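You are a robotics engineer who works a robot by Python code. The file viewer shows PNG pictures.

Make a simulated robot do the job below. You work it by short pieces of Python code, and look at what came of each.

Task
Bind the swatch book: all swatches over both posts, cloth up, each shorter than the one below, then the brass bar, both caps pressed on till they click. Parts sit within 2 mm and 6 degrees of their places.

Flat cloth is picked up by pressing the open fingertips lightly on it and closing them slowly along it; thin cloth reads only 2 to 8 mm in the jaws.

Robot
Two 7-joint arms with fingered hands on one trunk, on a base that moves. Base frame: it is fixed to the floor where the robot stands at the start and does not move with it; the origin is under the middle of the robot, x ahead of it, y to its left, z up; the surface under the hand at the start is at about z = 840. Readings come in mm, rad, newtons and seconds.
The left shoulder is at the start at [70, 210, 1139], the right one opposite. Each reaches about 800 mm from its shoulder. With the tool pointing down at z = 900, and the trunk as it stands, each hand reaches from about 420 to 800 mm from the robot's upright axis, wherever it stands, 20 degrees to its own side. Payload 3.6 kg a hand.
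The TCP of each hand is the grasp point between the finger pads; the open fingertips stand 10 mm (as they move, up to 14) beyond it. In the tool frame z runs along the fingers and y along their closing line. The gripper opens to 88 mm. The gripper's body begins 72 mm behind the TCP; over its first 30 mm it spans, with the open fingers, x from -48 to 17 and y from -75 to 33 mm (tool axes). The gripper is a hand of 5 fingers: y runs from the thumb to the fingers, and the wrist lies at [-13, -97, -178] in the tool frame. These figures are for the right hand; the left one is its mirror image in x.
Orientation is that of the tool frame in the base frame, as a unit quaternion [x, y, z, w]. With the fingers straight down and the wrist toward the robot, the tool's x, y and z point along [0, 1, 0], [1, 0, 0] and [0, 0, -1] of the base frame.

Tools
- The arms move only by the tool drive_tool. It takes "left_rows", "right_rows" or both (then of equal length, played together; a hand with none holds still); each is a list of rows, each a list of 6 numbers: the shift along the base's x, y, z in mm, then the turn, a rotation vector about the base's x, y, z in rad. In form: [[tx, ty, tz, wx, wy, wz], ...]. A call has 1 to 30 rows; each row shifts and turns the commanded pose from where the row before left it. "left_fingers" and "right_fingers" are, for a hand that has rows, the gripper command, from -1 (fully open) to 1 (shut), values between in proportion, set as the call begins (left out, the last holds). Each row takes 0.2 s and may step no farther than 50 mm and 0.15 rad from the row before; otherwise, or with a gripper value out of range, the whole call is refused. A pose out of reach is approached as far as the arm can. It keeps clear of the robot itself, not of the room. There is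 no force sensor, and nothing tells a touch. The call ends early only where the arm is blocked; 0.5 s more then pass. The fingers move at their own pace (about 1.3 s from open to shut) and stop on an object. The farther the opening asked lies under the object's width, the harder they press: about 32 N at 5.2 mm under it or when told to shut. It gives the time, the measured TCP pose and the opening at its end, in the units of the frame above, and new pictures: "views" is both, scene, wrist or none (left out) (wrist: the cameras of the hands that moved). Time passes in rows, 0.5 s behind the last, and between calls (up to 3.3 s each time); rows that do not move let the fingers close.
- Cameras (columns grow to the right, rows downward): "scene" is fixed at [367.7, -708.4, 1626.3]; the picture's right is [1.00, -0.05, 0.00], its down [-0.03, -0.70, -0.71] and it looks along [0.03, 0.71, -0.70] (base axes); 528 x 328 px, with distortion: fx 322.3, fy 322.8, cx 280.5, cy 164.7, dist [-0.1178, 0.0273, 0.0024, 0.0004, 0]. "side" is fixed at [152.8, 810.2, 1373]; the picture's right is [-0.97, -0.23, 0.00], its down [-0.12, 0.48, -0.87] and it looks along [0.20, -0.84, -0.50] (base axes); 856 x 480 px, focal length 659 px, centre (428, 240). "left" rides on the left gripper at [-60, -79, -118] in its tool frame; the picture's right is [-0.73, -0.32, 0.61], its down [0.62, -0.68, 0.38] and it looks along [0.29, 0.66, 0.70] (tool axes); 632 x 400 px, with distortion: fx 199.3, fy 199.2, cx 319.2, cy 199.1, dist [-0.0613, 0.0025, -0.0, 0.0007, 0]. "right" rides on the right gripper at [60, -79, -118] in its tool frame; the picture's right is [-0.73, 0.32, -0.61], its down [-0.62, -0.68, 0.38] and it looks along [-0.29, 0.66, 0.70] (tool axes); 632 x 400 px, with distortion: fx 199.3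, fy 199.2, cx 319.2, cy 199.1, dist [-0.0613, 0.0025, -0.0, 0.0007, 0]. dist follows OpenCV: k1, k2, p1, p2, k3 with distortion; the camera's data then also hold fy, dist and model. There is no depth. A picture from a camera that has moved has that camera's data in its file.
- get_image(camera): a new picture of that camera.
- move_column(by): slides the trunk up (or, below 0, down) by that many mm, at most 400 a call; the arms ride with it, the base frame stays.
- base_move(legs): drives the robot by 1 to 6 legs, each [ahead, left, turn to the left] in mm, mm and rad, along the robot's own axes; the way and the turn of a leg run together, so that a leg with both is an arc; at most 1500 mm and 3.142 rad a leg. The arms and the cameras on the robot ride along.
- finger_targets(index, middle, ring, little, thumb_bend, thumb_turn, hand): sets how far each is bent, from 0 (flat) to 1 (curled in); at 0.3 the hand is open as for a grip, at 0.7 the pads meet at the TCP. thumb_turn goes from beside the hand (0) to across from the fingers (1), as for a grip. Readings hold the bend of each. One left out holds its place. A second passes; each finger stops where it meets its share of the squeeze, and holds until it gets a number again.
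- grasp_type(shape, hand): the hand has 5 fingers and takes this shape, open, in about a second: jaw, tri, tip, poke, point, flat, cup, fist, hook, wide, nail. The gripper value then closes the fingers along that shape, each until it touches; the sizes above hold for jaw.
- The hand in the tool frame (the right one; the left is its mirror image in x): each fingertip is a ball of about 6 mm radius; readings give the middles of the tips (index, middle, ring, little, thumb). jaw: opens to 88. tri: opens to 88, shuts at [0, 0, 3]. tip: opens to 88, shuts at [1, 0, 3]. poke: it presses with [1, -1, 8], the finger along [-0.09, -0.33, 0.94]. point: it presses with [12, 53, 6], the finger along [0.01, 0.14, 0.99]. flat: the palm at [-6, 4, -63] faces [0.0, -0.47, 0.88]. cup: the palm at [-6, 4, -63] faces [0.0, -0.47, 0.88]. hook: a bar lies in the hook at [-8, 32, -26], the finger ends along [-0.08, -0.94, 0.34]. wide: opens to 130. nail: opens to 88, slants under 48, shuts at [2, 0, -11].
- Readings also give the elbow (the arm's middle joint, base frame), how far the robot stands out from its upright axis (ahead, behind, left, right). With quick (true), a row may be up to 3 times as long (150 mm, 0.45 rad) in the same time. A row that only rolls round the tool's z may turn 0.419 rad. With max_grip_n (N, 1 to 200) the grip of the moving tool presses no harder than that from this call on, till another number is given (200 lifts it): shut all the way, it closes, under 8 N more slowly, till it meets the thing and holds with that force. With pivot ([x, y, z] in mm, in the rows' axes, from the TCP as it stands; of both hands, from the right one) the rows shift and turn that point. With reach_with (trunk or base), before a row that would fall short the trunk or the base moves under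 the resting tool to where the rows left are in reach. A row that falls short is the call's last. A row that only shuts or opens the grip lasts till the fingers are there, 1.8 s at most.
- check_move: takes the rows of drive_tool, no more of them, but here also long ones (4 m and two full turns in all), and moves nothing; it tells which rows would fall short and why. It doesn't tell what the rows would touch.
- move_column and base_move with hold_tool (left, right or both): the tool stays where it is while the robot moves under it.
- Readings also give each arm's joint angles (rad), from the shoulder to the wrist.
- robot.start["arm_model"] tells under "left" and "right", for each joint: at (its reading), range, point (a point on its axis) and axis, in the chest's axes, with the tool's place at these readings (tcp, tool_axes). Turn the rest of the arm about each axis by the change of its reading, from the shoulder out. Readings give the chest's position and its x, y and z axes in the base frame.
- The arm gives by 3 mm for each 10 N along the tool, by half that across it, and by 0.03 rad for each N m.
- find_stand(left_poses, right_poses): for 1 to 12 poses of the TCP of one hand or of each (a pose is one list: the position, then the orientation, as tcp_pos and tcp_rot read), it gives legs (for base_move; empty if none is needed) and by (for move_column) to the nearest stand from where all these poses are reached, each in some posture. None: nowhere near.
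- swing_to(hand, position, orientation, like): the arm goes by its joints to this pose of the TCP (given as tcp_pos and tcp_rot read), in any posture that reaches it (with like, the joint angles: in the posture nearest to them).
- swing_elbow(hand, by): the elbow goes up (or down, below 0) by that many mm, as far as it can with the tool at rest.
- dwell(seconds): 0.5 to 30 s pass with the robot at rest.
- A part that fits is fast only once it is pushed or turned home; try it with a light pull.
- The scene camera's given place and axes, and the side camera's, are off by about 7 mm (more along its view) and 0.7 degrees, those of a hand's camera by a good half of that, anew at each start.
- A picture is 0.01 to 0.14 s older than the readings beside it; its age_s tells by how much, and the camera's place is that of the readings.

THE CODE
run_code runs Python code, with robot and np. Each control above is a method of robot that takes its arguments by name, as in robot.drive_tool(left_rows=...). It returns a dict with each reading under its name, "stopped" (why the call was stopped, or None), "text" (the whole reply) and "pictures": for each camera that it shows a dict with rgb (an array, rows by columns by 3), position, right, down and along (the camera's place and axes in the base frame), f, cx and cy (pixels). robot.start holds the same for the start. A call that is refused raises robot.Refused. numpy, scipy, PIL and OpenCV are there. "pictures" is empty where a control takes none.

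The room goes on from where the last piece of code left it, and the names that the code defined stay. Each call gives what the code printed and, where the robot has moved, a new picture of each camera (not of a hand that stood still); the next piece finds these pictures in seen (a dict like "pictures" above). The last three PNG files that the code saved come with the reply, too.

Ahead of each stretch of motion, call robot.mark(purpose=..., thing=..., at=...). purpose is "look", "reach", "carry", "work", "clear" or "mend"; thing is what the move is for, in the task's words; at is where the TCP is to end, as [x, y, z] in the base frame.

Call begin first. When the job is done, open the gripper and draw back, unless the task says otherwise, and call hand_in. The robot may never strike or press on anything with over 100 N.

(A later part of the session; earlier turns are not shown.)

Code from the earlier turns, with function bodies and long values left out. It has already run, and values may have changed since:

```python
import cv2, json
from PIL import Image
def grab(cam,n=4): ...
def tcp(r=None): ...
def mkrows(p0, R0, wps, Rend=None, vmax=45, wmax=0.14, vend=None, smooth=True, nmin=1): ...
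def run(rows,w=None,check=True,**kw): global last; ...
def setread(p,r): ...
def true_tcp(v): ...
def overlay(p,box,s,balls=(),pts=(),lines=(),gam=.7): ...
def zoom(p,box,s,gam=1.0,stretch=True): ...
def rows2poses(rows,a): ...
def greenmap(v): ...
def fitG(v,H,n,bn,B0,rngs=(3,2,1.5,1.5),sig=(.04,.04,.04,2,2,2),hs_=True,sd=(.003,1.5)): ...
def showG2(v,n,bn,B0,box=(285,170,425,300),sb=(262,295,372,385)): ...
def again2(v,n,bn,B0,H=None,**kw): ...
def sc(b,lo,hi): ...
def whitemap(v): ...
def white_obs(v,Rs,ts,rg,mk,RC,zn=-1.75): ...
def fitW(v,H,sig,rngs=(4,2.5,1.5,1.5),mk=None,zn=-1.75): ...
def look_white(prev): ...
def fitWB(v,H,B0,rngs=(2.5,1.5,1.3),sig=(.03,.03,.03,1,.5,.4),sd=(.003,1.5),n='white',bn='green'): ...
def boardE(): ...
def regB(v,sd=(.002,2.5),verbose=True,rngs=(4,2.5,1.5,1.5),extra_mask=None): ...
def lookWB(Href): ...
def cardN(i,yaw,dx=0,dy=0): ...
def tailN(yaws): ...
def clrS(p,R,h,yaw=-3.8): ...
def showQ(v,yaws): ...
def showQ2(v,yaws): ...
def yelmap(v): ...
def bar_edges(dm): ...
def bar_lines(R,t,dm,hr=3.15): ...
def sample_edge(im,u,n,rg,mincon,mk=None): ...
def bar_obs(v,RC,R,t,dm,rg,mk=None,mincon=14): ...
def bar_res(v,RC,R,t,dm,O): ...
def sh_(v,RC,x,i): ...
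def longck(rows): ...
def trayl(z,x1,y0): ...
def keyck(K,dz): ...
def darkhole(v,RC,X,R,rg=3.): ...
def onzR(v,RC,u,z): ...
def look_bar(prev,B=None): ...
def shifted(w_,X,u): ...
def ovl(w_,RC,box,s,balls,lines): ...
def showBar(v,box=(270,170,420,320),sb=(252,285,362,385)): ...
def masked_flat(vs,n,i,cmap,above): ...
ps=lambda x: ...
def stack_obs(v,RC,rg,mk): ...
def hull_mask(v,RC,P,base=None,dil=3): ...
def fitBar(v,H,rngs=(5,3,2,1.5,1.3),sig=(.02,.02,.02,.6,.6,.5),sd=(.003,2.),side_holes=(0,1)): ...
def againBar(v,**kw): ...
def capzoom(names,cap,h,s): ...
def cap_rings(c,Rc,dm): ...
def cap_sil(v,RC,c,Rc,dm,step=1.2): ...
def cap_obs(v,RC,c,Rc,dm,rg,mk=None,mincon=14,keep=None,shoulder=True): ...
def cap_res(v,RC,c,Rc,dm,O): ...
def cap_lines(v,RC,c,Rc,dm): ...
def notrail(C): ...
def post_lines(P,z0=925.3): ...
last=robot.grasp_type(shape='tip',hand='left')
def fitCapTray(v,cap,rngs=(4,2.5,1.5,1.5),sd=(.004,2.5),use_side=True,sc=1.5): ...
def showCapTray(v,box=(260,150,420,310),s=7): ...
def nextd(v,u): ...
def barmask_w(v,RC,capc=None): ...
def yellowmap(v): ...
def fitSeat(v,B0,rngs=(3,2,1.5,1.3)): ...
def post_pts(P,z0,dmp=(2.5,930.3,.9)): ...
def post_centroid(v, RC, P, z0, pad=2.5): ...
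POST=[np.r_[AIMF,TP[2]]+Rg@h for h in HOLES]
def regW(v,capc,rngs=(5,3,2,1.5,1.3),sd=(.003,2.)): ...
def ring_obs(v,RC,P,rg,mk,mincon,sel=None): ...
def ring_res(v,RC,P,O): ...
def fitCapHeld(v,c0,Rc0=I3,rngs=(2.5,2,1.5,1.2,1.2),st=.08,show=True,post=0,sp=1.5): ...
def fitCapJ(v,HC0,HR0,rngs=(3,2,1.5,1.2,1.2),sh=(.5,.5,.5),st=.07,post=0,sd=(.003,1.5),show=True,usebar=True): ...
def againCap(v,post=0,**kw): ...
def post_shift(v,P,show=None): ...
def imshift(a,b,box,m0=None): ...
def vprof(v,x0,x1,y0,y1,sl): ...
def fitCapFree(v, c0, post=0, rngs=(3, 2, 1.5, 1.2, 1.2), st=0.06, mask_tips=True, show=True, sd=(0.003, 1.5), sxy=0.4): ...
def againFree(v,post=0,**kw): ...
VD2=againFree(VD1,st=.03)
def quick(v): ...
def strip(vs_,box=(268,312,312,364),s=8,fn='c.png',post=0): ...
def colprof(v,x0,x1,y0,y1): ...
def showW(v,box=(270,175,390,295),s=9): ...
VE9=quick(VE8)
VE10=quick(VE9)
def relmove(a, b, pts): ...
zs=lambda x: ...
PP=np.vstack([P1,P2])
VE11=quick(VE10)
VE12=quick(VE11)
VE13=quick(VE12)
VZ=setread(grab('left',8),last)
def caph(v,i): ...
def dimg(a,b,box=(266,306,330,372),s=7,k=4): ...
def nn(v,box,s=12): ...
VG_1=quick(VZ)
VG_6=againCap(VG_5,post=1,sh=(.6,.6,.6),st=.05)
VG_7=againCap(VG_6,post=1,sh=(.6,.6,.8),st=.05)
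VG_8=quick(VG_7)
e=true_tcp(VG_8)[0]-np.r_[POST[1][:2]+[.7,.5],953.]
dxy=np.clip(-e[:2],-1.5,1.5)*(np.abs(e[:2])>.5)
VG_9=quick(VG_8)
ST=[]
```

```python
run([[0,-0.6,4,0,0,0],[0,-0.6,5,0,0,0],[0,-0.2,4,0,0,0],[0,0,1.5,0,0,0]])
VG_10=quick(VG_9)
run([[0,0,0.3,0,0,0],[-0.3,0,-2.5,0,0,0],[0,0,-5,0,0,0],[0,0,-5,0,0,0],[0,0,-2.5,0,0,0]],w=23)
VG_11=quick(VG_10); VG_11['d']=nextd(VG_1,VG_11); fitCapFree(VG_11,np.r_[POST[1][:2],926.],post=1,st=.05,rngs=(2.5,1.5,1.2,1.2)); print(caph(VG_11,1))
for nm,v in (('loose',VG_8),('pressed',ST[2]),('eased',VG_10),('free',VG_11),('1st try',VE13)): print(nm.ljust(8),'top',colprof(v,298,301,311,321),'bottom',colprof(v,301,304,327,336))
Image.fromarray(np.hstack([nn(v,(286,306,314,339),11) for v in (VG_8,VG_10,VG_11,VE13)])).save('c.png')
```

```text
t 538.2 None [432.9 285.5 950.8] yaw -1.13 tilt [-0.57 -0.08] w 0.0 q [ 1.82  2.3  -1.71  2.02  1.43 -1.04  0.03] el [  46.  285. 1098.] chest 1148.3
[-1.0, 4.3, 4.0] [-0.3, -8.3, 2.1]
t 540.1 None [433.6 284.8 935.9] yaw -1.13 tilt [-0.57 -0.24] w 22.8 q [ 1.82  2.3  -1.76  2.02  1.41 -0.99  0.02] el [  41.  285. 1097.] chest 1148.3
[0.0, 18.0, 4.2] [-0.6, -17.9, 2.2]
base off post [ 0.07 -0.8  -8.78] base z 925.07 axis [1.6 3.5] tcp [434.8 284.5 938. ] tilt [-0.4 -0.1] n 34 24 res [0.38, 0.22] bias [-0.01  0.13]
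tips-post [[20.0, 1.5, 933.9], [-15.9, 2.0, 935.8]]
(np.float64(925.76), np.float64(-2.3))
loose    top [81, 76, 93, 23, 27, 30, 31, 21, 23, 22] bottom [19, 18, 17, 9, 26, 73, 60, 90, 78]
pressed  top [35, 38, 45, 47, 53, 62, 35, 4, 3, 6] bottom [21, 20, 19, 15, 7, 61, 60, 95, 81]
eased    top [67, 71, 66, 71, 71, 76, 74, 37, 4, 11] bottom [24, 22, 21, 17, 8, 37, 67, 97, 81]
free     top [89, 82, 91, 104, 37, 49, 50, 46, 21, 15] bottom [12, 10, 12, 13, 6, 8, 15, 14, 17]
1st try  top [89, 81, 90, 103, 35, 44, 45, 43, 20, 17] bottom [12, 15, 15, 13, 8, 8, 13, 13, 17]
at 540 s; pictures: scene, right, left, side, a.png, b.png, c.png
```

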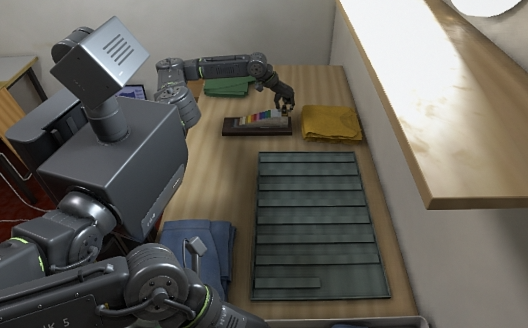

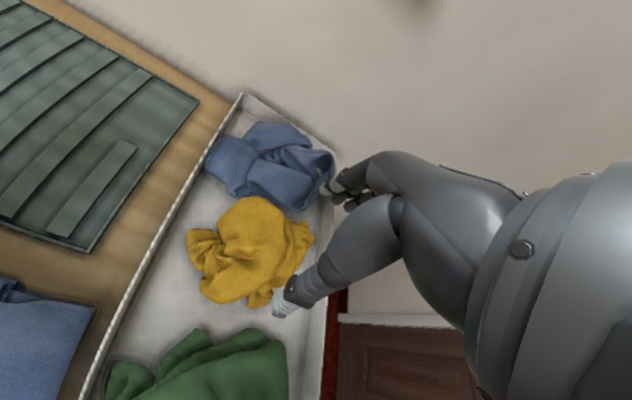

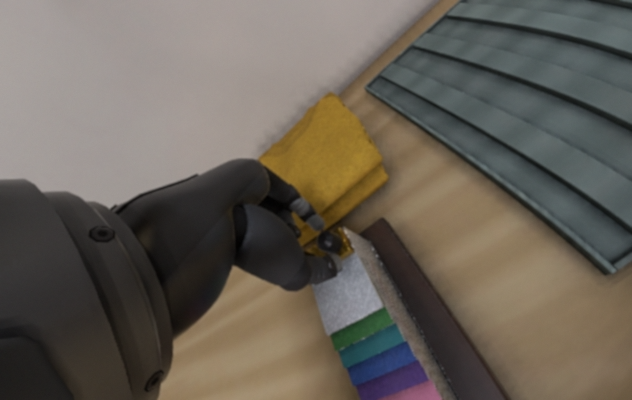

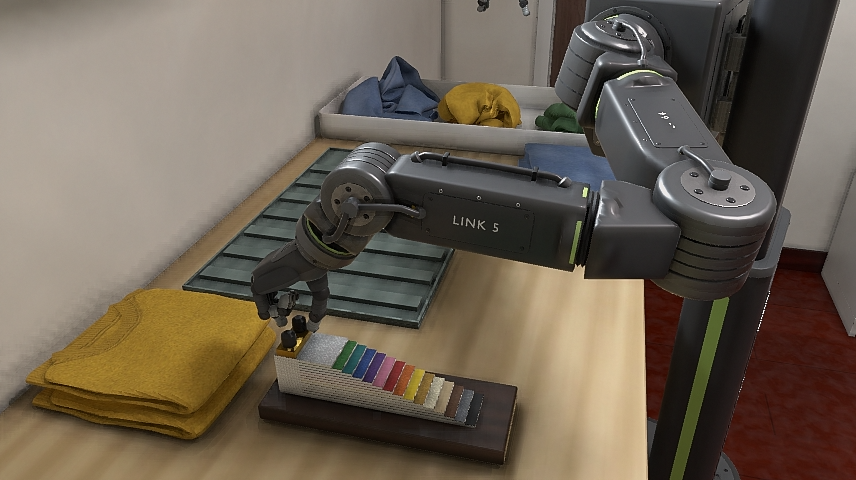

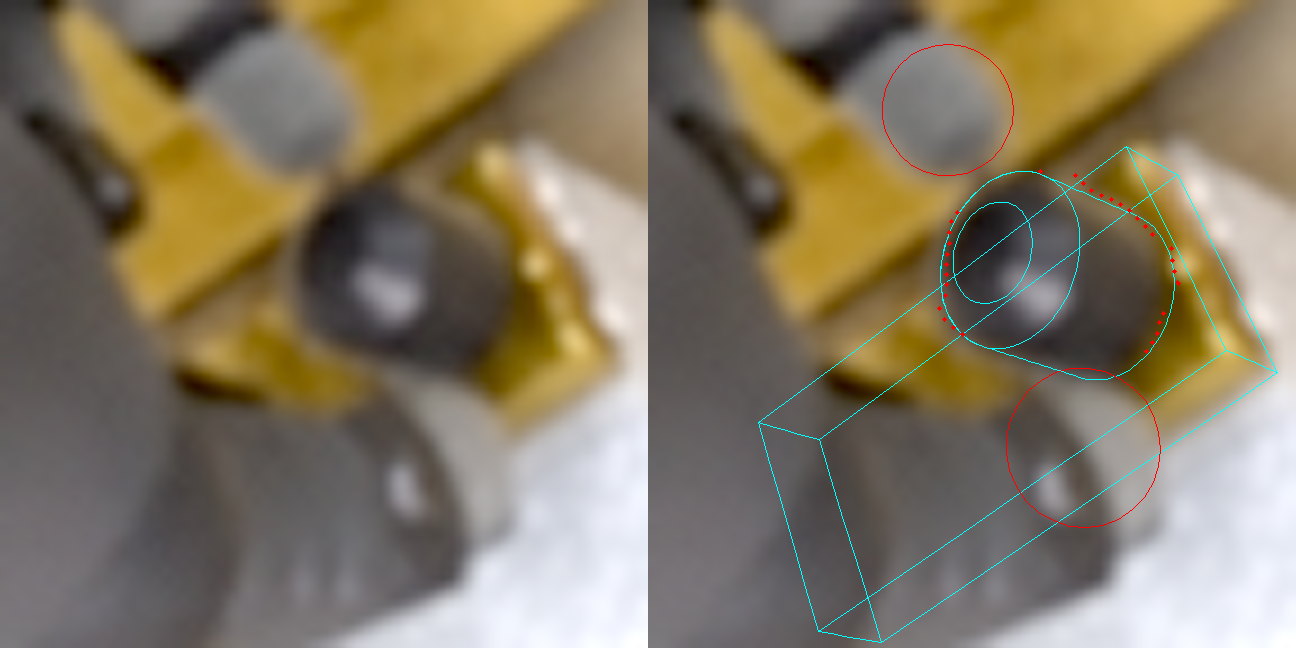

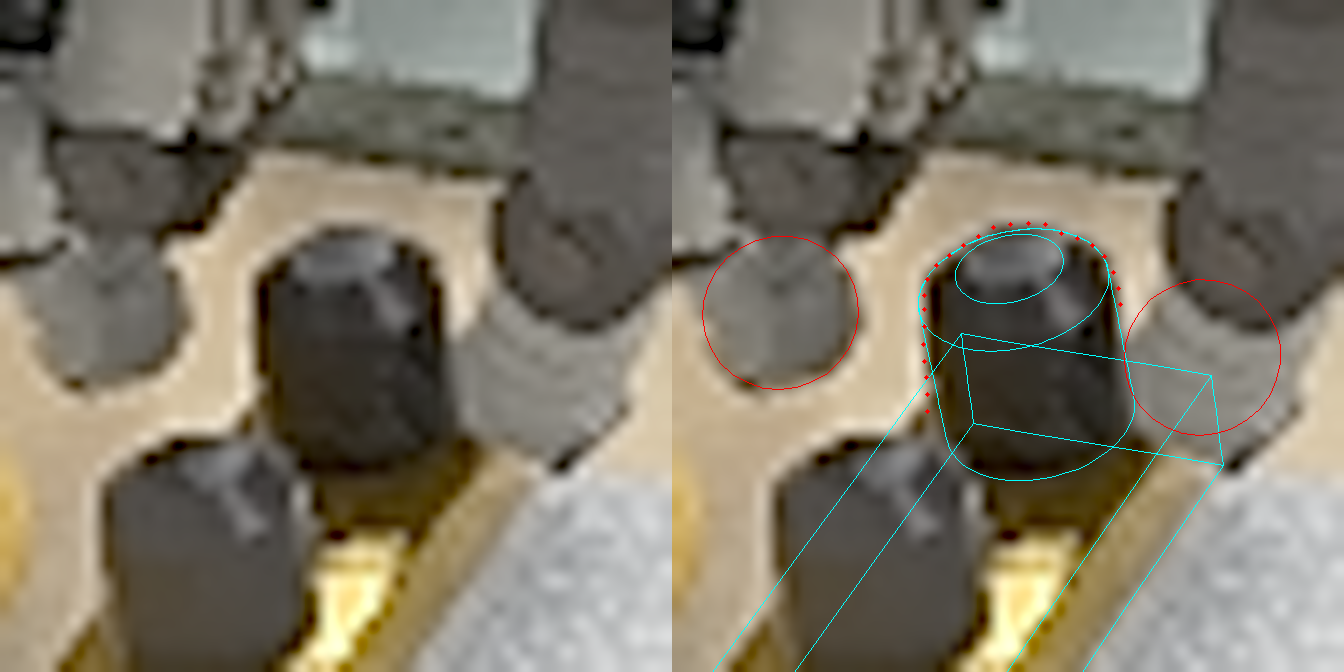

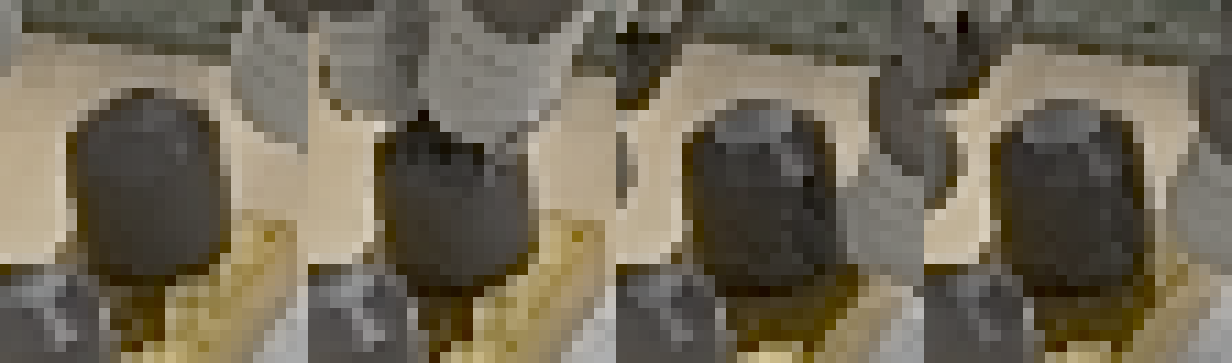

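```python
run([[-1.5,-1.8,0,0,0,0]])
VG_12=quick(VG_11); fitCapFree(VG_12,np.r_[POST[1][:2],925.7],post=1,st=.015,sxy=.15,rngs=(2.5,1.5,1.2,1.2))
Image.fromarray(np.vstack([np.hstack([zoom(v,(295,210,365,280),6,.6) for v in (VE13,VG_1,VG_12)]),np.hstack([zoom(v['vs'],(272,298,328,345),7,.6)[:, :].repeat(1,0) if False else cv2.resize(zoom(v['vs'],(272,298,328,345),8,.6),(420,352)) for v in (VE13,VG_1,VG_12)])])).save('c.png')
```

```text
t 540.6 None [431.7 282.7 936.7] yaw -1.13 tilt [-0.57 -0.24] w 22.8 q [ 1.82  2.31 -1.76  2.03  1.41 -0.99  0.03] el [  42.  285. 1097.] chest 1148.3
[0.0, 18.0, 4.2] [-0.6, -17.9, 2.2]
base off post [ 0.11 -0.13 -8.82] base z 925.04 axis [ 0.7 -0.3] tcp [433.2 282.4 938.6] tilt [-0.5 -0. ] n 35 26 res [0.41, 0.16] bias [0.15 0.21]
tips-post [[18.4, -0.7, 934.4], [-17.5, -0.1, 936.4]]
at 541 s; pictures: scene, side, a.png, b.png, c.png
```

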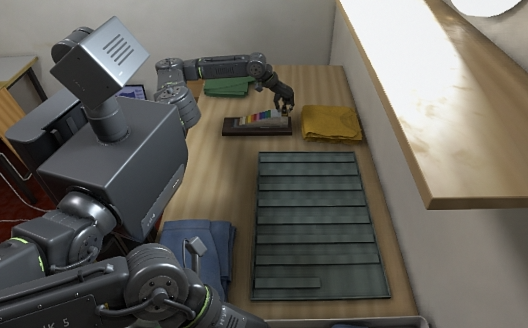

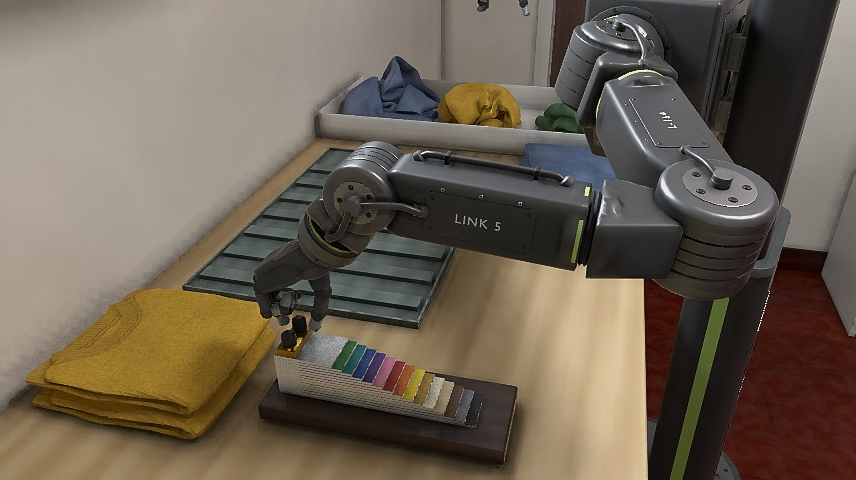

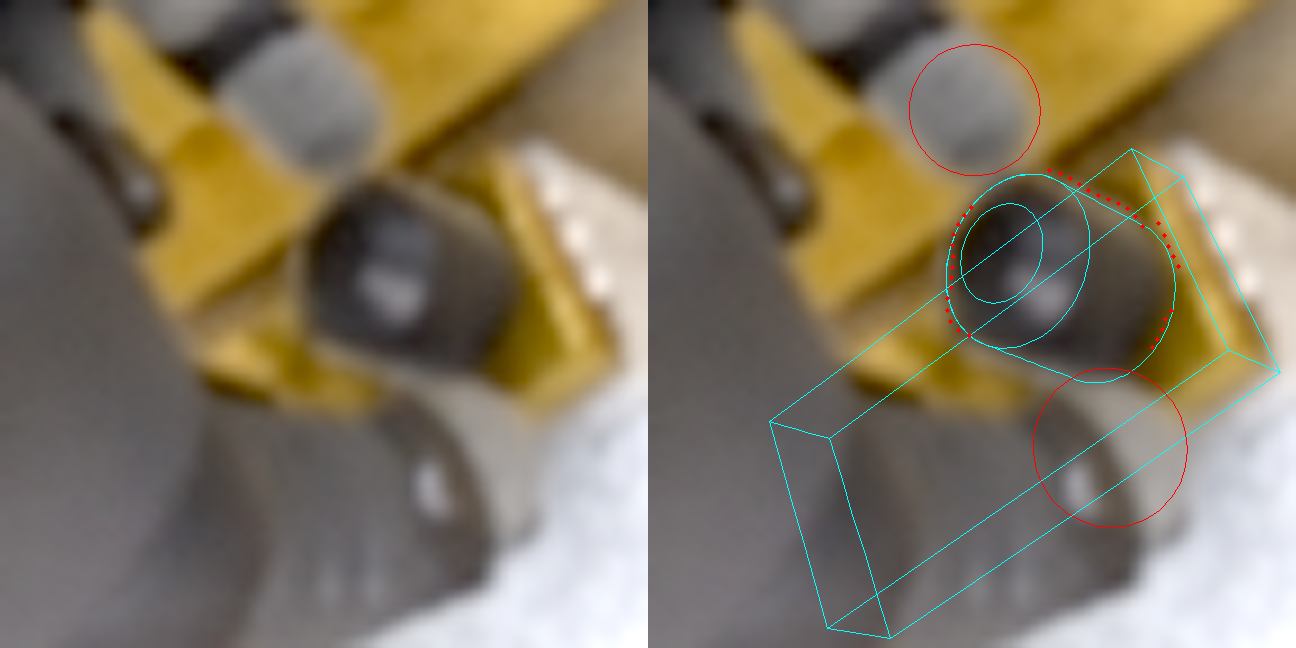

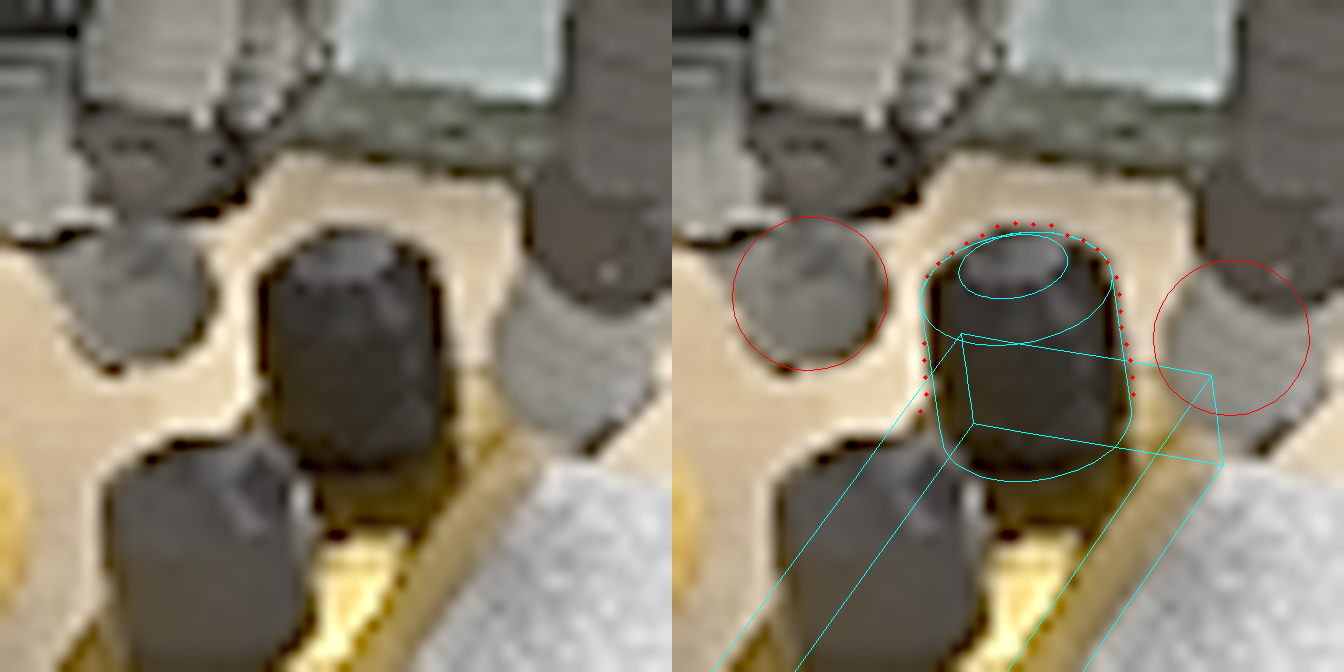

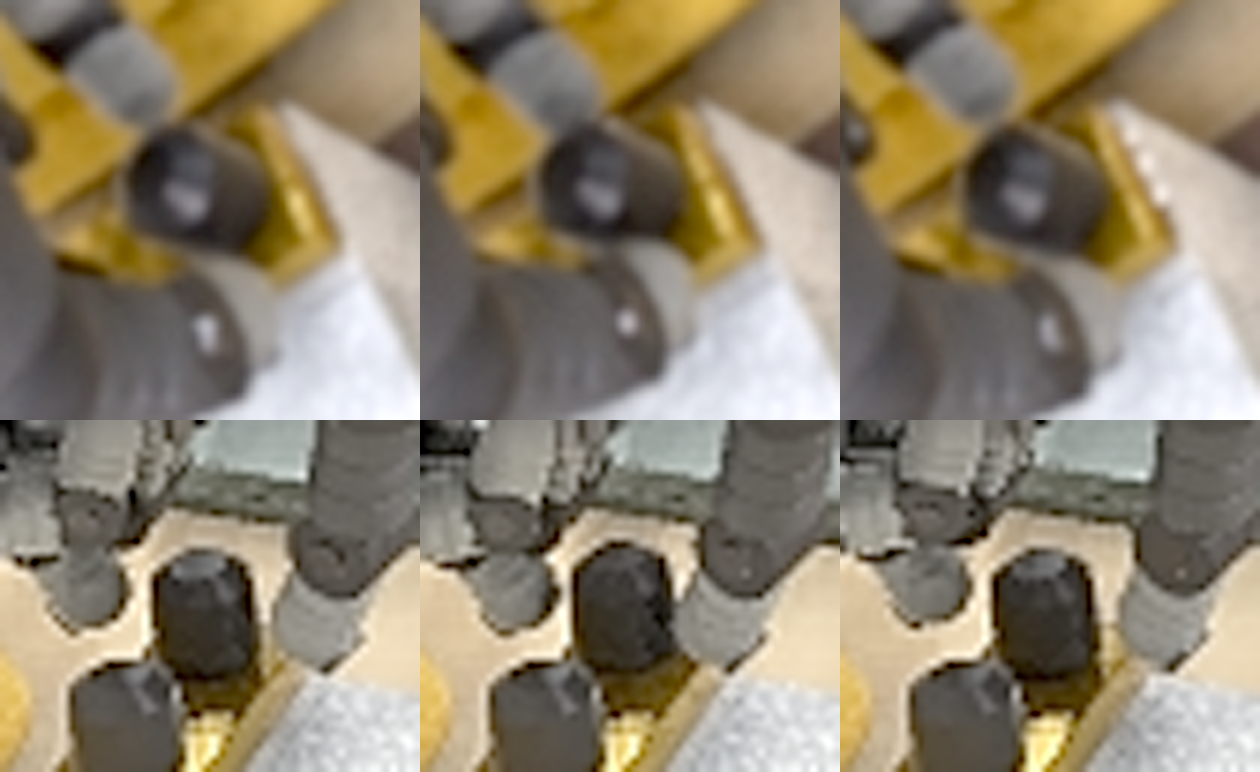

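```python
def rep(nm,v): print(nm.ljust(8),'top',colprof(v,298,301,311,321),'cap1',colprof(v,287,290,327,333))
run([[0,0,0,0,0,0]],w=7,max_grip_n=7)
VH1=quick(VG_12); rep('grip',VH1)
run([[0,0,1.3,0,0,0],[0,0,1.3,0,0,0]])
VH2=quick(VH1); rep('pull',VH2); b2=dict(VH2); b2['d']=nextd(VH1,VH2); print(relmove(VH1,b2,PP)[0])
run([[0,0,-2.4,0,0,0]])
VH3=quick(VH2); rep('relaxed',VH3)
robot.mark(purpose='clear',thing='cap',at=[433,283,938])
run([[0,0,0,0,0,0]],w=30)
VH4=quick(VH3); rep('open',VH4); print(caph(VH4,1))
Image.fromarray(np.hstack([nn(v,(286,306,314,339),9) for v in (VG_12,VH1,VH2,VH3,VH4)])).save('c.png')
```

```text
t 542.6 None [431.9 282.8 936.3] yaw -1.13 tilt [-0.57 -0.08] w 11.5 q [ 1.82  2.31 -1.76  2.03  1.41 -0.99  0.03] el [  42.  285. 1097.] chest 1148.3
[-0.8, 10.5, 4.3] [0.3, -12.5, 2.4]
grip     top [91, 82, 91, 109, 25, 26, 29, 33, 16, 15] cap1 [123, 125, 128, 14, 25, 29]
t 543.2 None [433.  283.1 937.5] yaw -1.13 tilt [-0.65  0.01] w 11.0 q [ 1.82  2.31 -1.75  2.03  1.41 -1.    0.03] el [  44.  283. 1097.] chest 1147.9
[-0.8, 10.5, 4.3] [0.3, -12.5, 2.4]
pull     top [89, 82, 91, 105, 36, 42, 43, 44, 16, 17] cap1 [134, 134, 142, 24, 28, 43]
[0.22 0.16 1.12]
t 543.7 None [433.  283.  937.1] yaw -1.13 tilt [-0.65 -0.16] w 10.9 q [ 1.82  2.31 -1.75  2.03  1.41 -1.    0.03] el [  44.  283. 1097.] chest 1148.0
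[-0.8, 10.5, 4.3] [0.3, -12.5, 2.4]
relaxed  top [90, 82, 91, 105, 35, 41, 43, 44, 16, 16] cap1 [134, 132, 135, 24, 29, 33]
t 545.7 None [431.8 281.3 936.9] yaw -1.13 tilt [-0.57 -0.08] w 30.8 q [ 1.82  2.31 -1.76  2.03  1.41 -0.99  0.04] el [  44.  283. 1097.] chest 1149.4
[0.1, 21.1, 4.7] [0.1, -22.1, 2.6]
open     top [90, 82, 90, 104, 35, 45, 47, 43, 20, 19] cap1 [131, 135, 143, 20, 26, 33]
(np.float64(925.66), np.float64(-1.9))
at 546 s; pictures: scene, left, side, c.png
```

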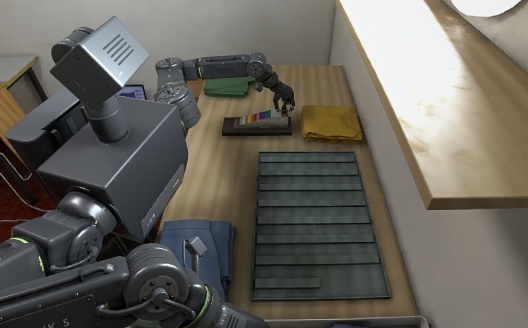

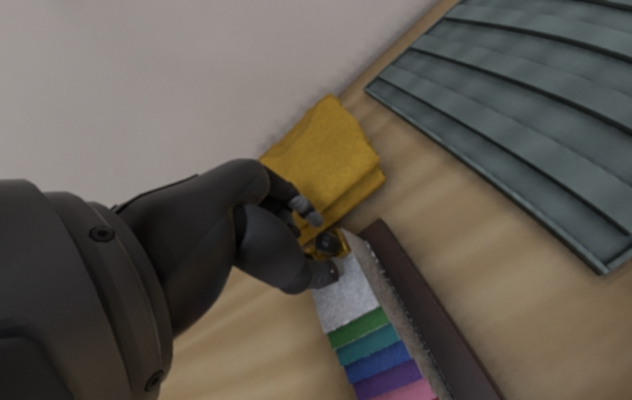

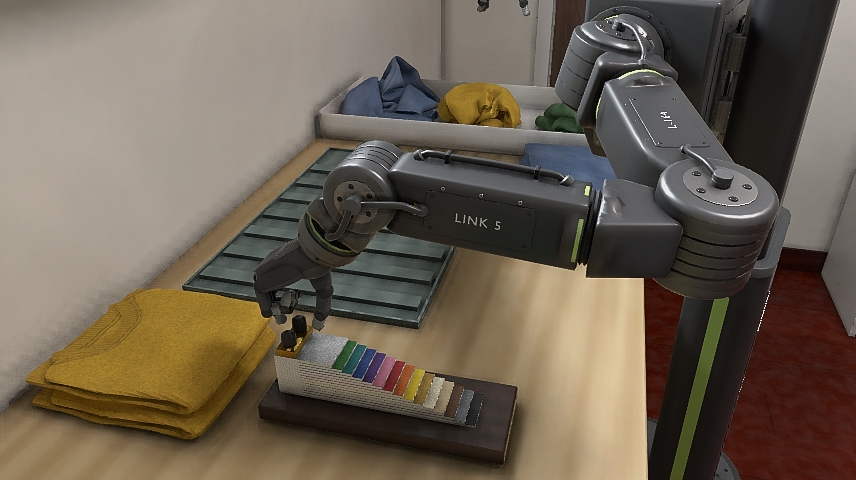

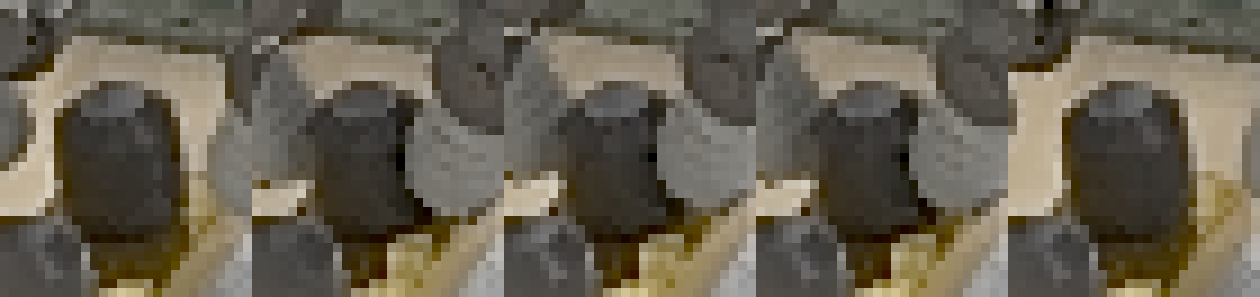

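```python
p,R=tcp(); rows=mkrows(p,R,[(p[0],p[1],p[2]+30,-1.2),(p[0]-8,p[1]-4,p[2]+80,-1.2),(p[0]-35,p[1]-20,p[2]+135,-1.2)],Rend=R,vmax=36)
print(np.round(np.array(rows)[:,:3],1))
robot.mark(purpose='clear',thing='swatch book',at=[398,262,1073])
run(rows,w=88)
VZ2=setread(grab('left',8),last); VZ2['vs']=grab('side',10); VZ2['vc']=grab('scene',6); rep('final',VZ2); print(caph(VZ2,0),caph(VZ2,1))
Image.fromarray(zoom(VZ2['vs'],(245,300,530,475),5,.7,False)).save('a.png')
Image.fromarray(overlay(VZ2['vs'],(325,328,500,435),8,lines=tailN([-1.23]*15))).save('b.png')
Image.fromarray(np.hstack([nn(v['vs'] and v,(274,306,318,364),10) for v in (VZ,VH4,VZ2)])).save('c.png')
```

```text
[[  0.    0.   13.8]
 [ -0.6  -0.3  27.5]
 [ -6.2  -3.1  33.7]
 [-11.2  -6.3  31.9]
 [-10.9  -6.6  19.1]
 [ -6.1  -3.7   9. ]]
t 547.4 None [ 396.9  261.  1071.6] yaw -1.13 tilt [-0.57 -0.24] w 82.9 q [ 1.56  2.36 -1.21  2.12  1.72 -1.22  0.1 ] el [  17.  279. 1159.] chest 1145.2
final    top [90, 81, 88, 98, 49, 94, 101, 104, 57, 41] cap1 [131, 135, 138, 55, 76, 98]
(np.float64(925.59), np.float64(0.9)) (np.float64(925.47), np.float64(-1.9))
at 547 s; pictures: scene, left, side, a.png, b.png, c.png
```

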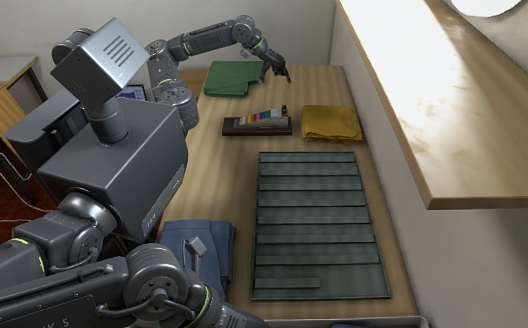

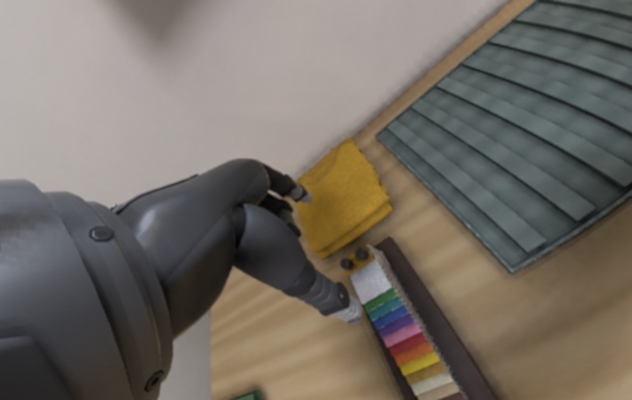

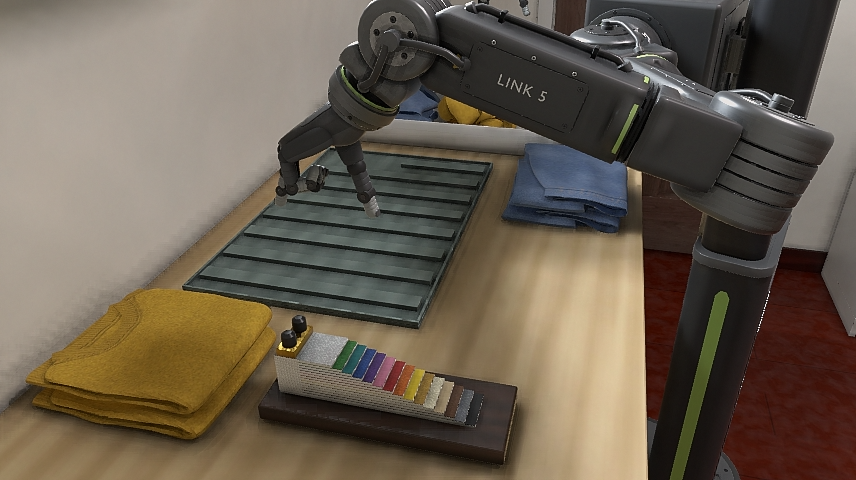

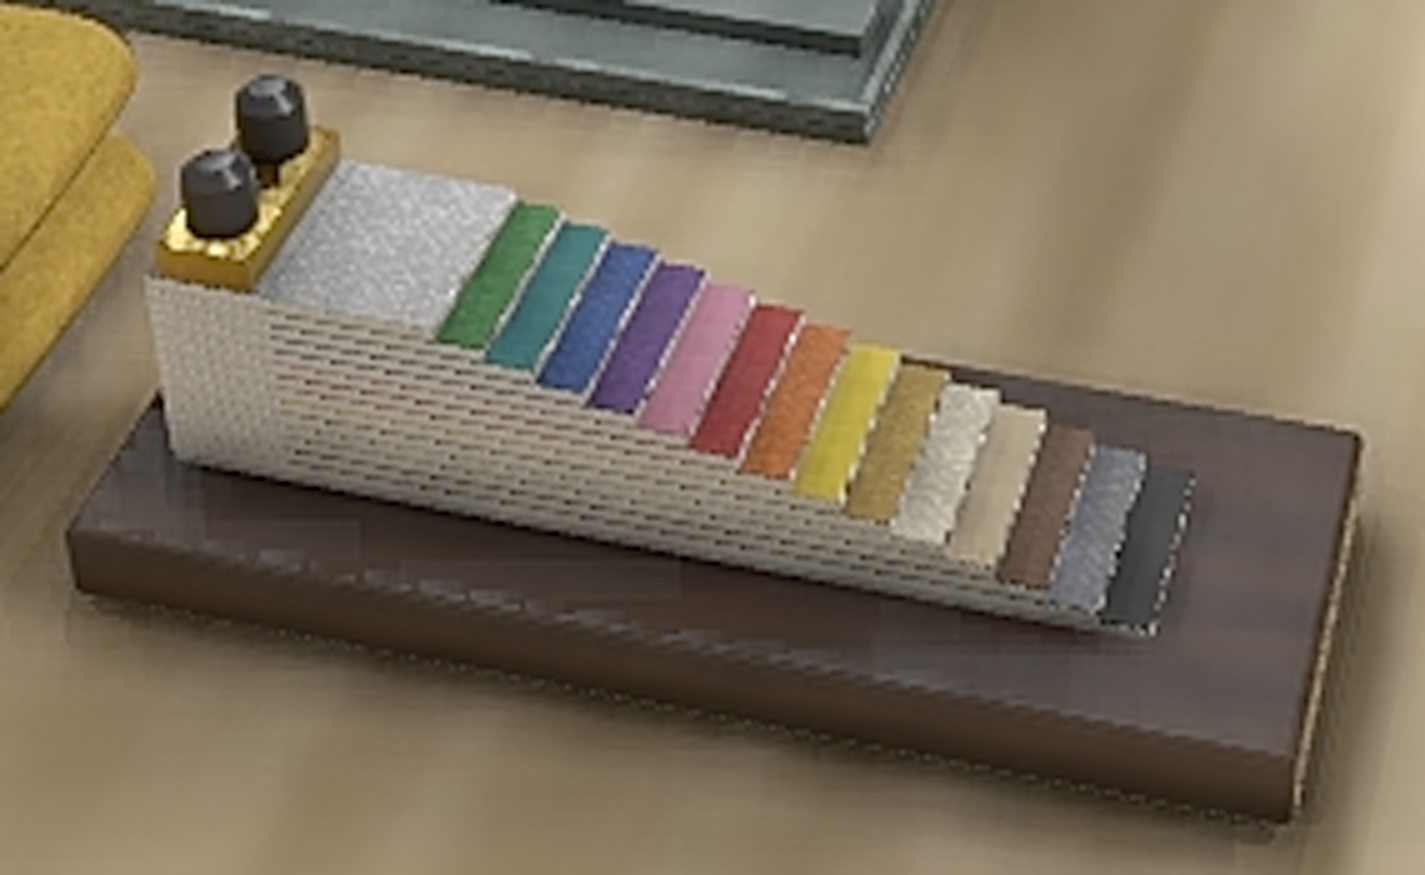

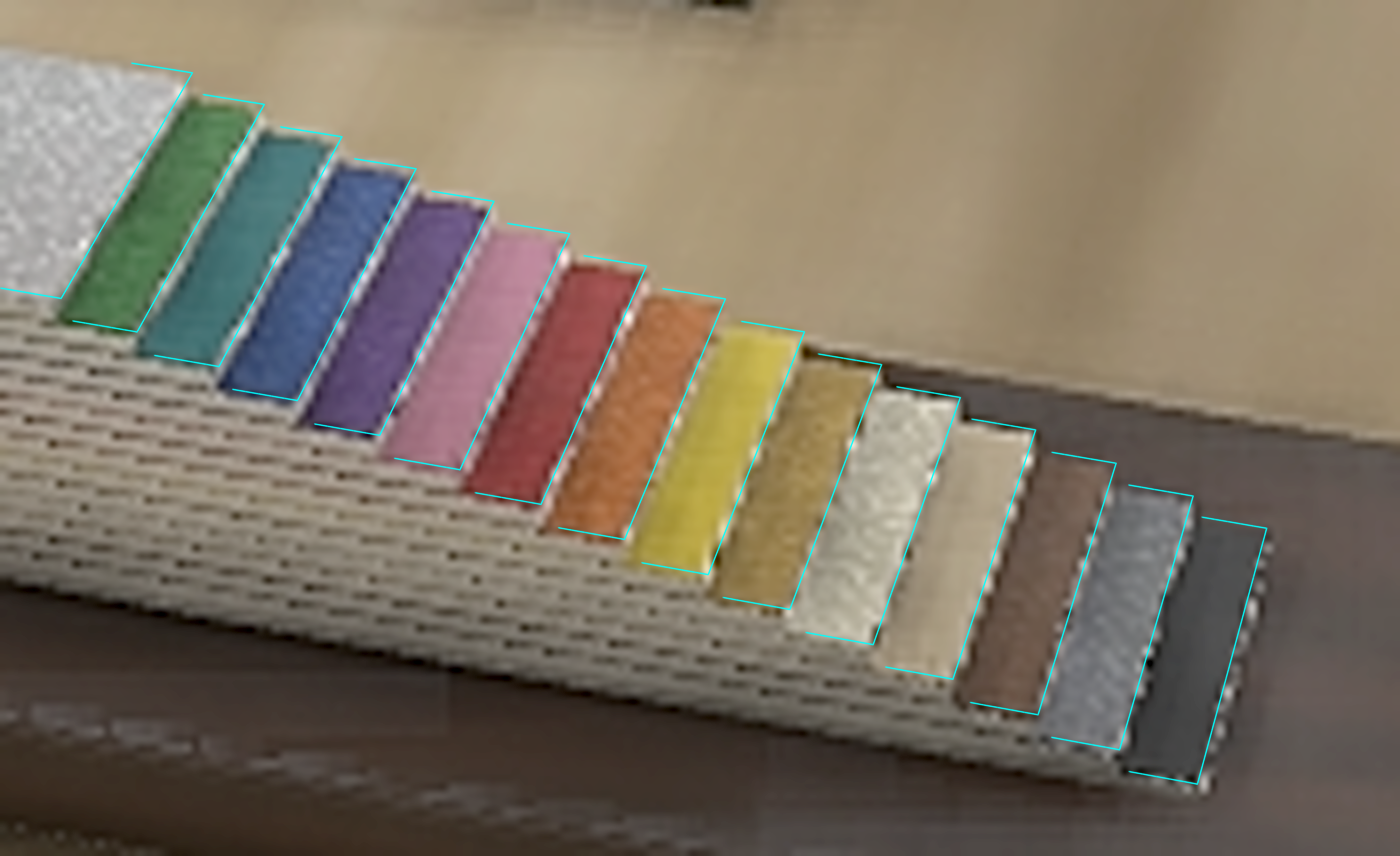

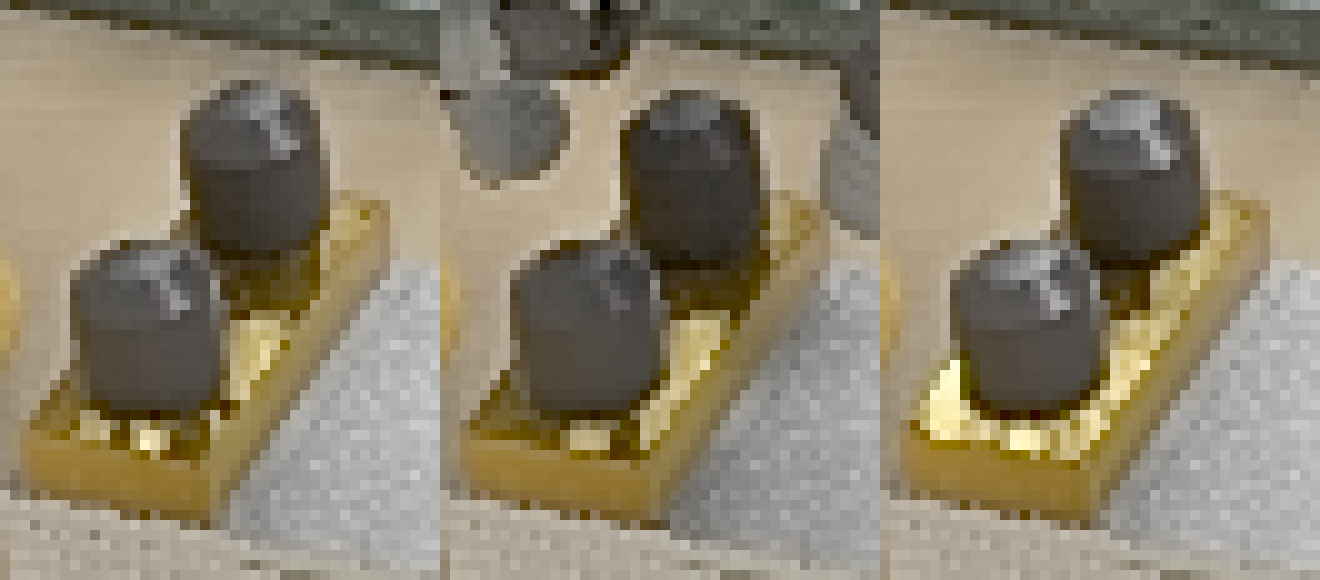

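Request:
hand_in()

```text
Handed in.
```

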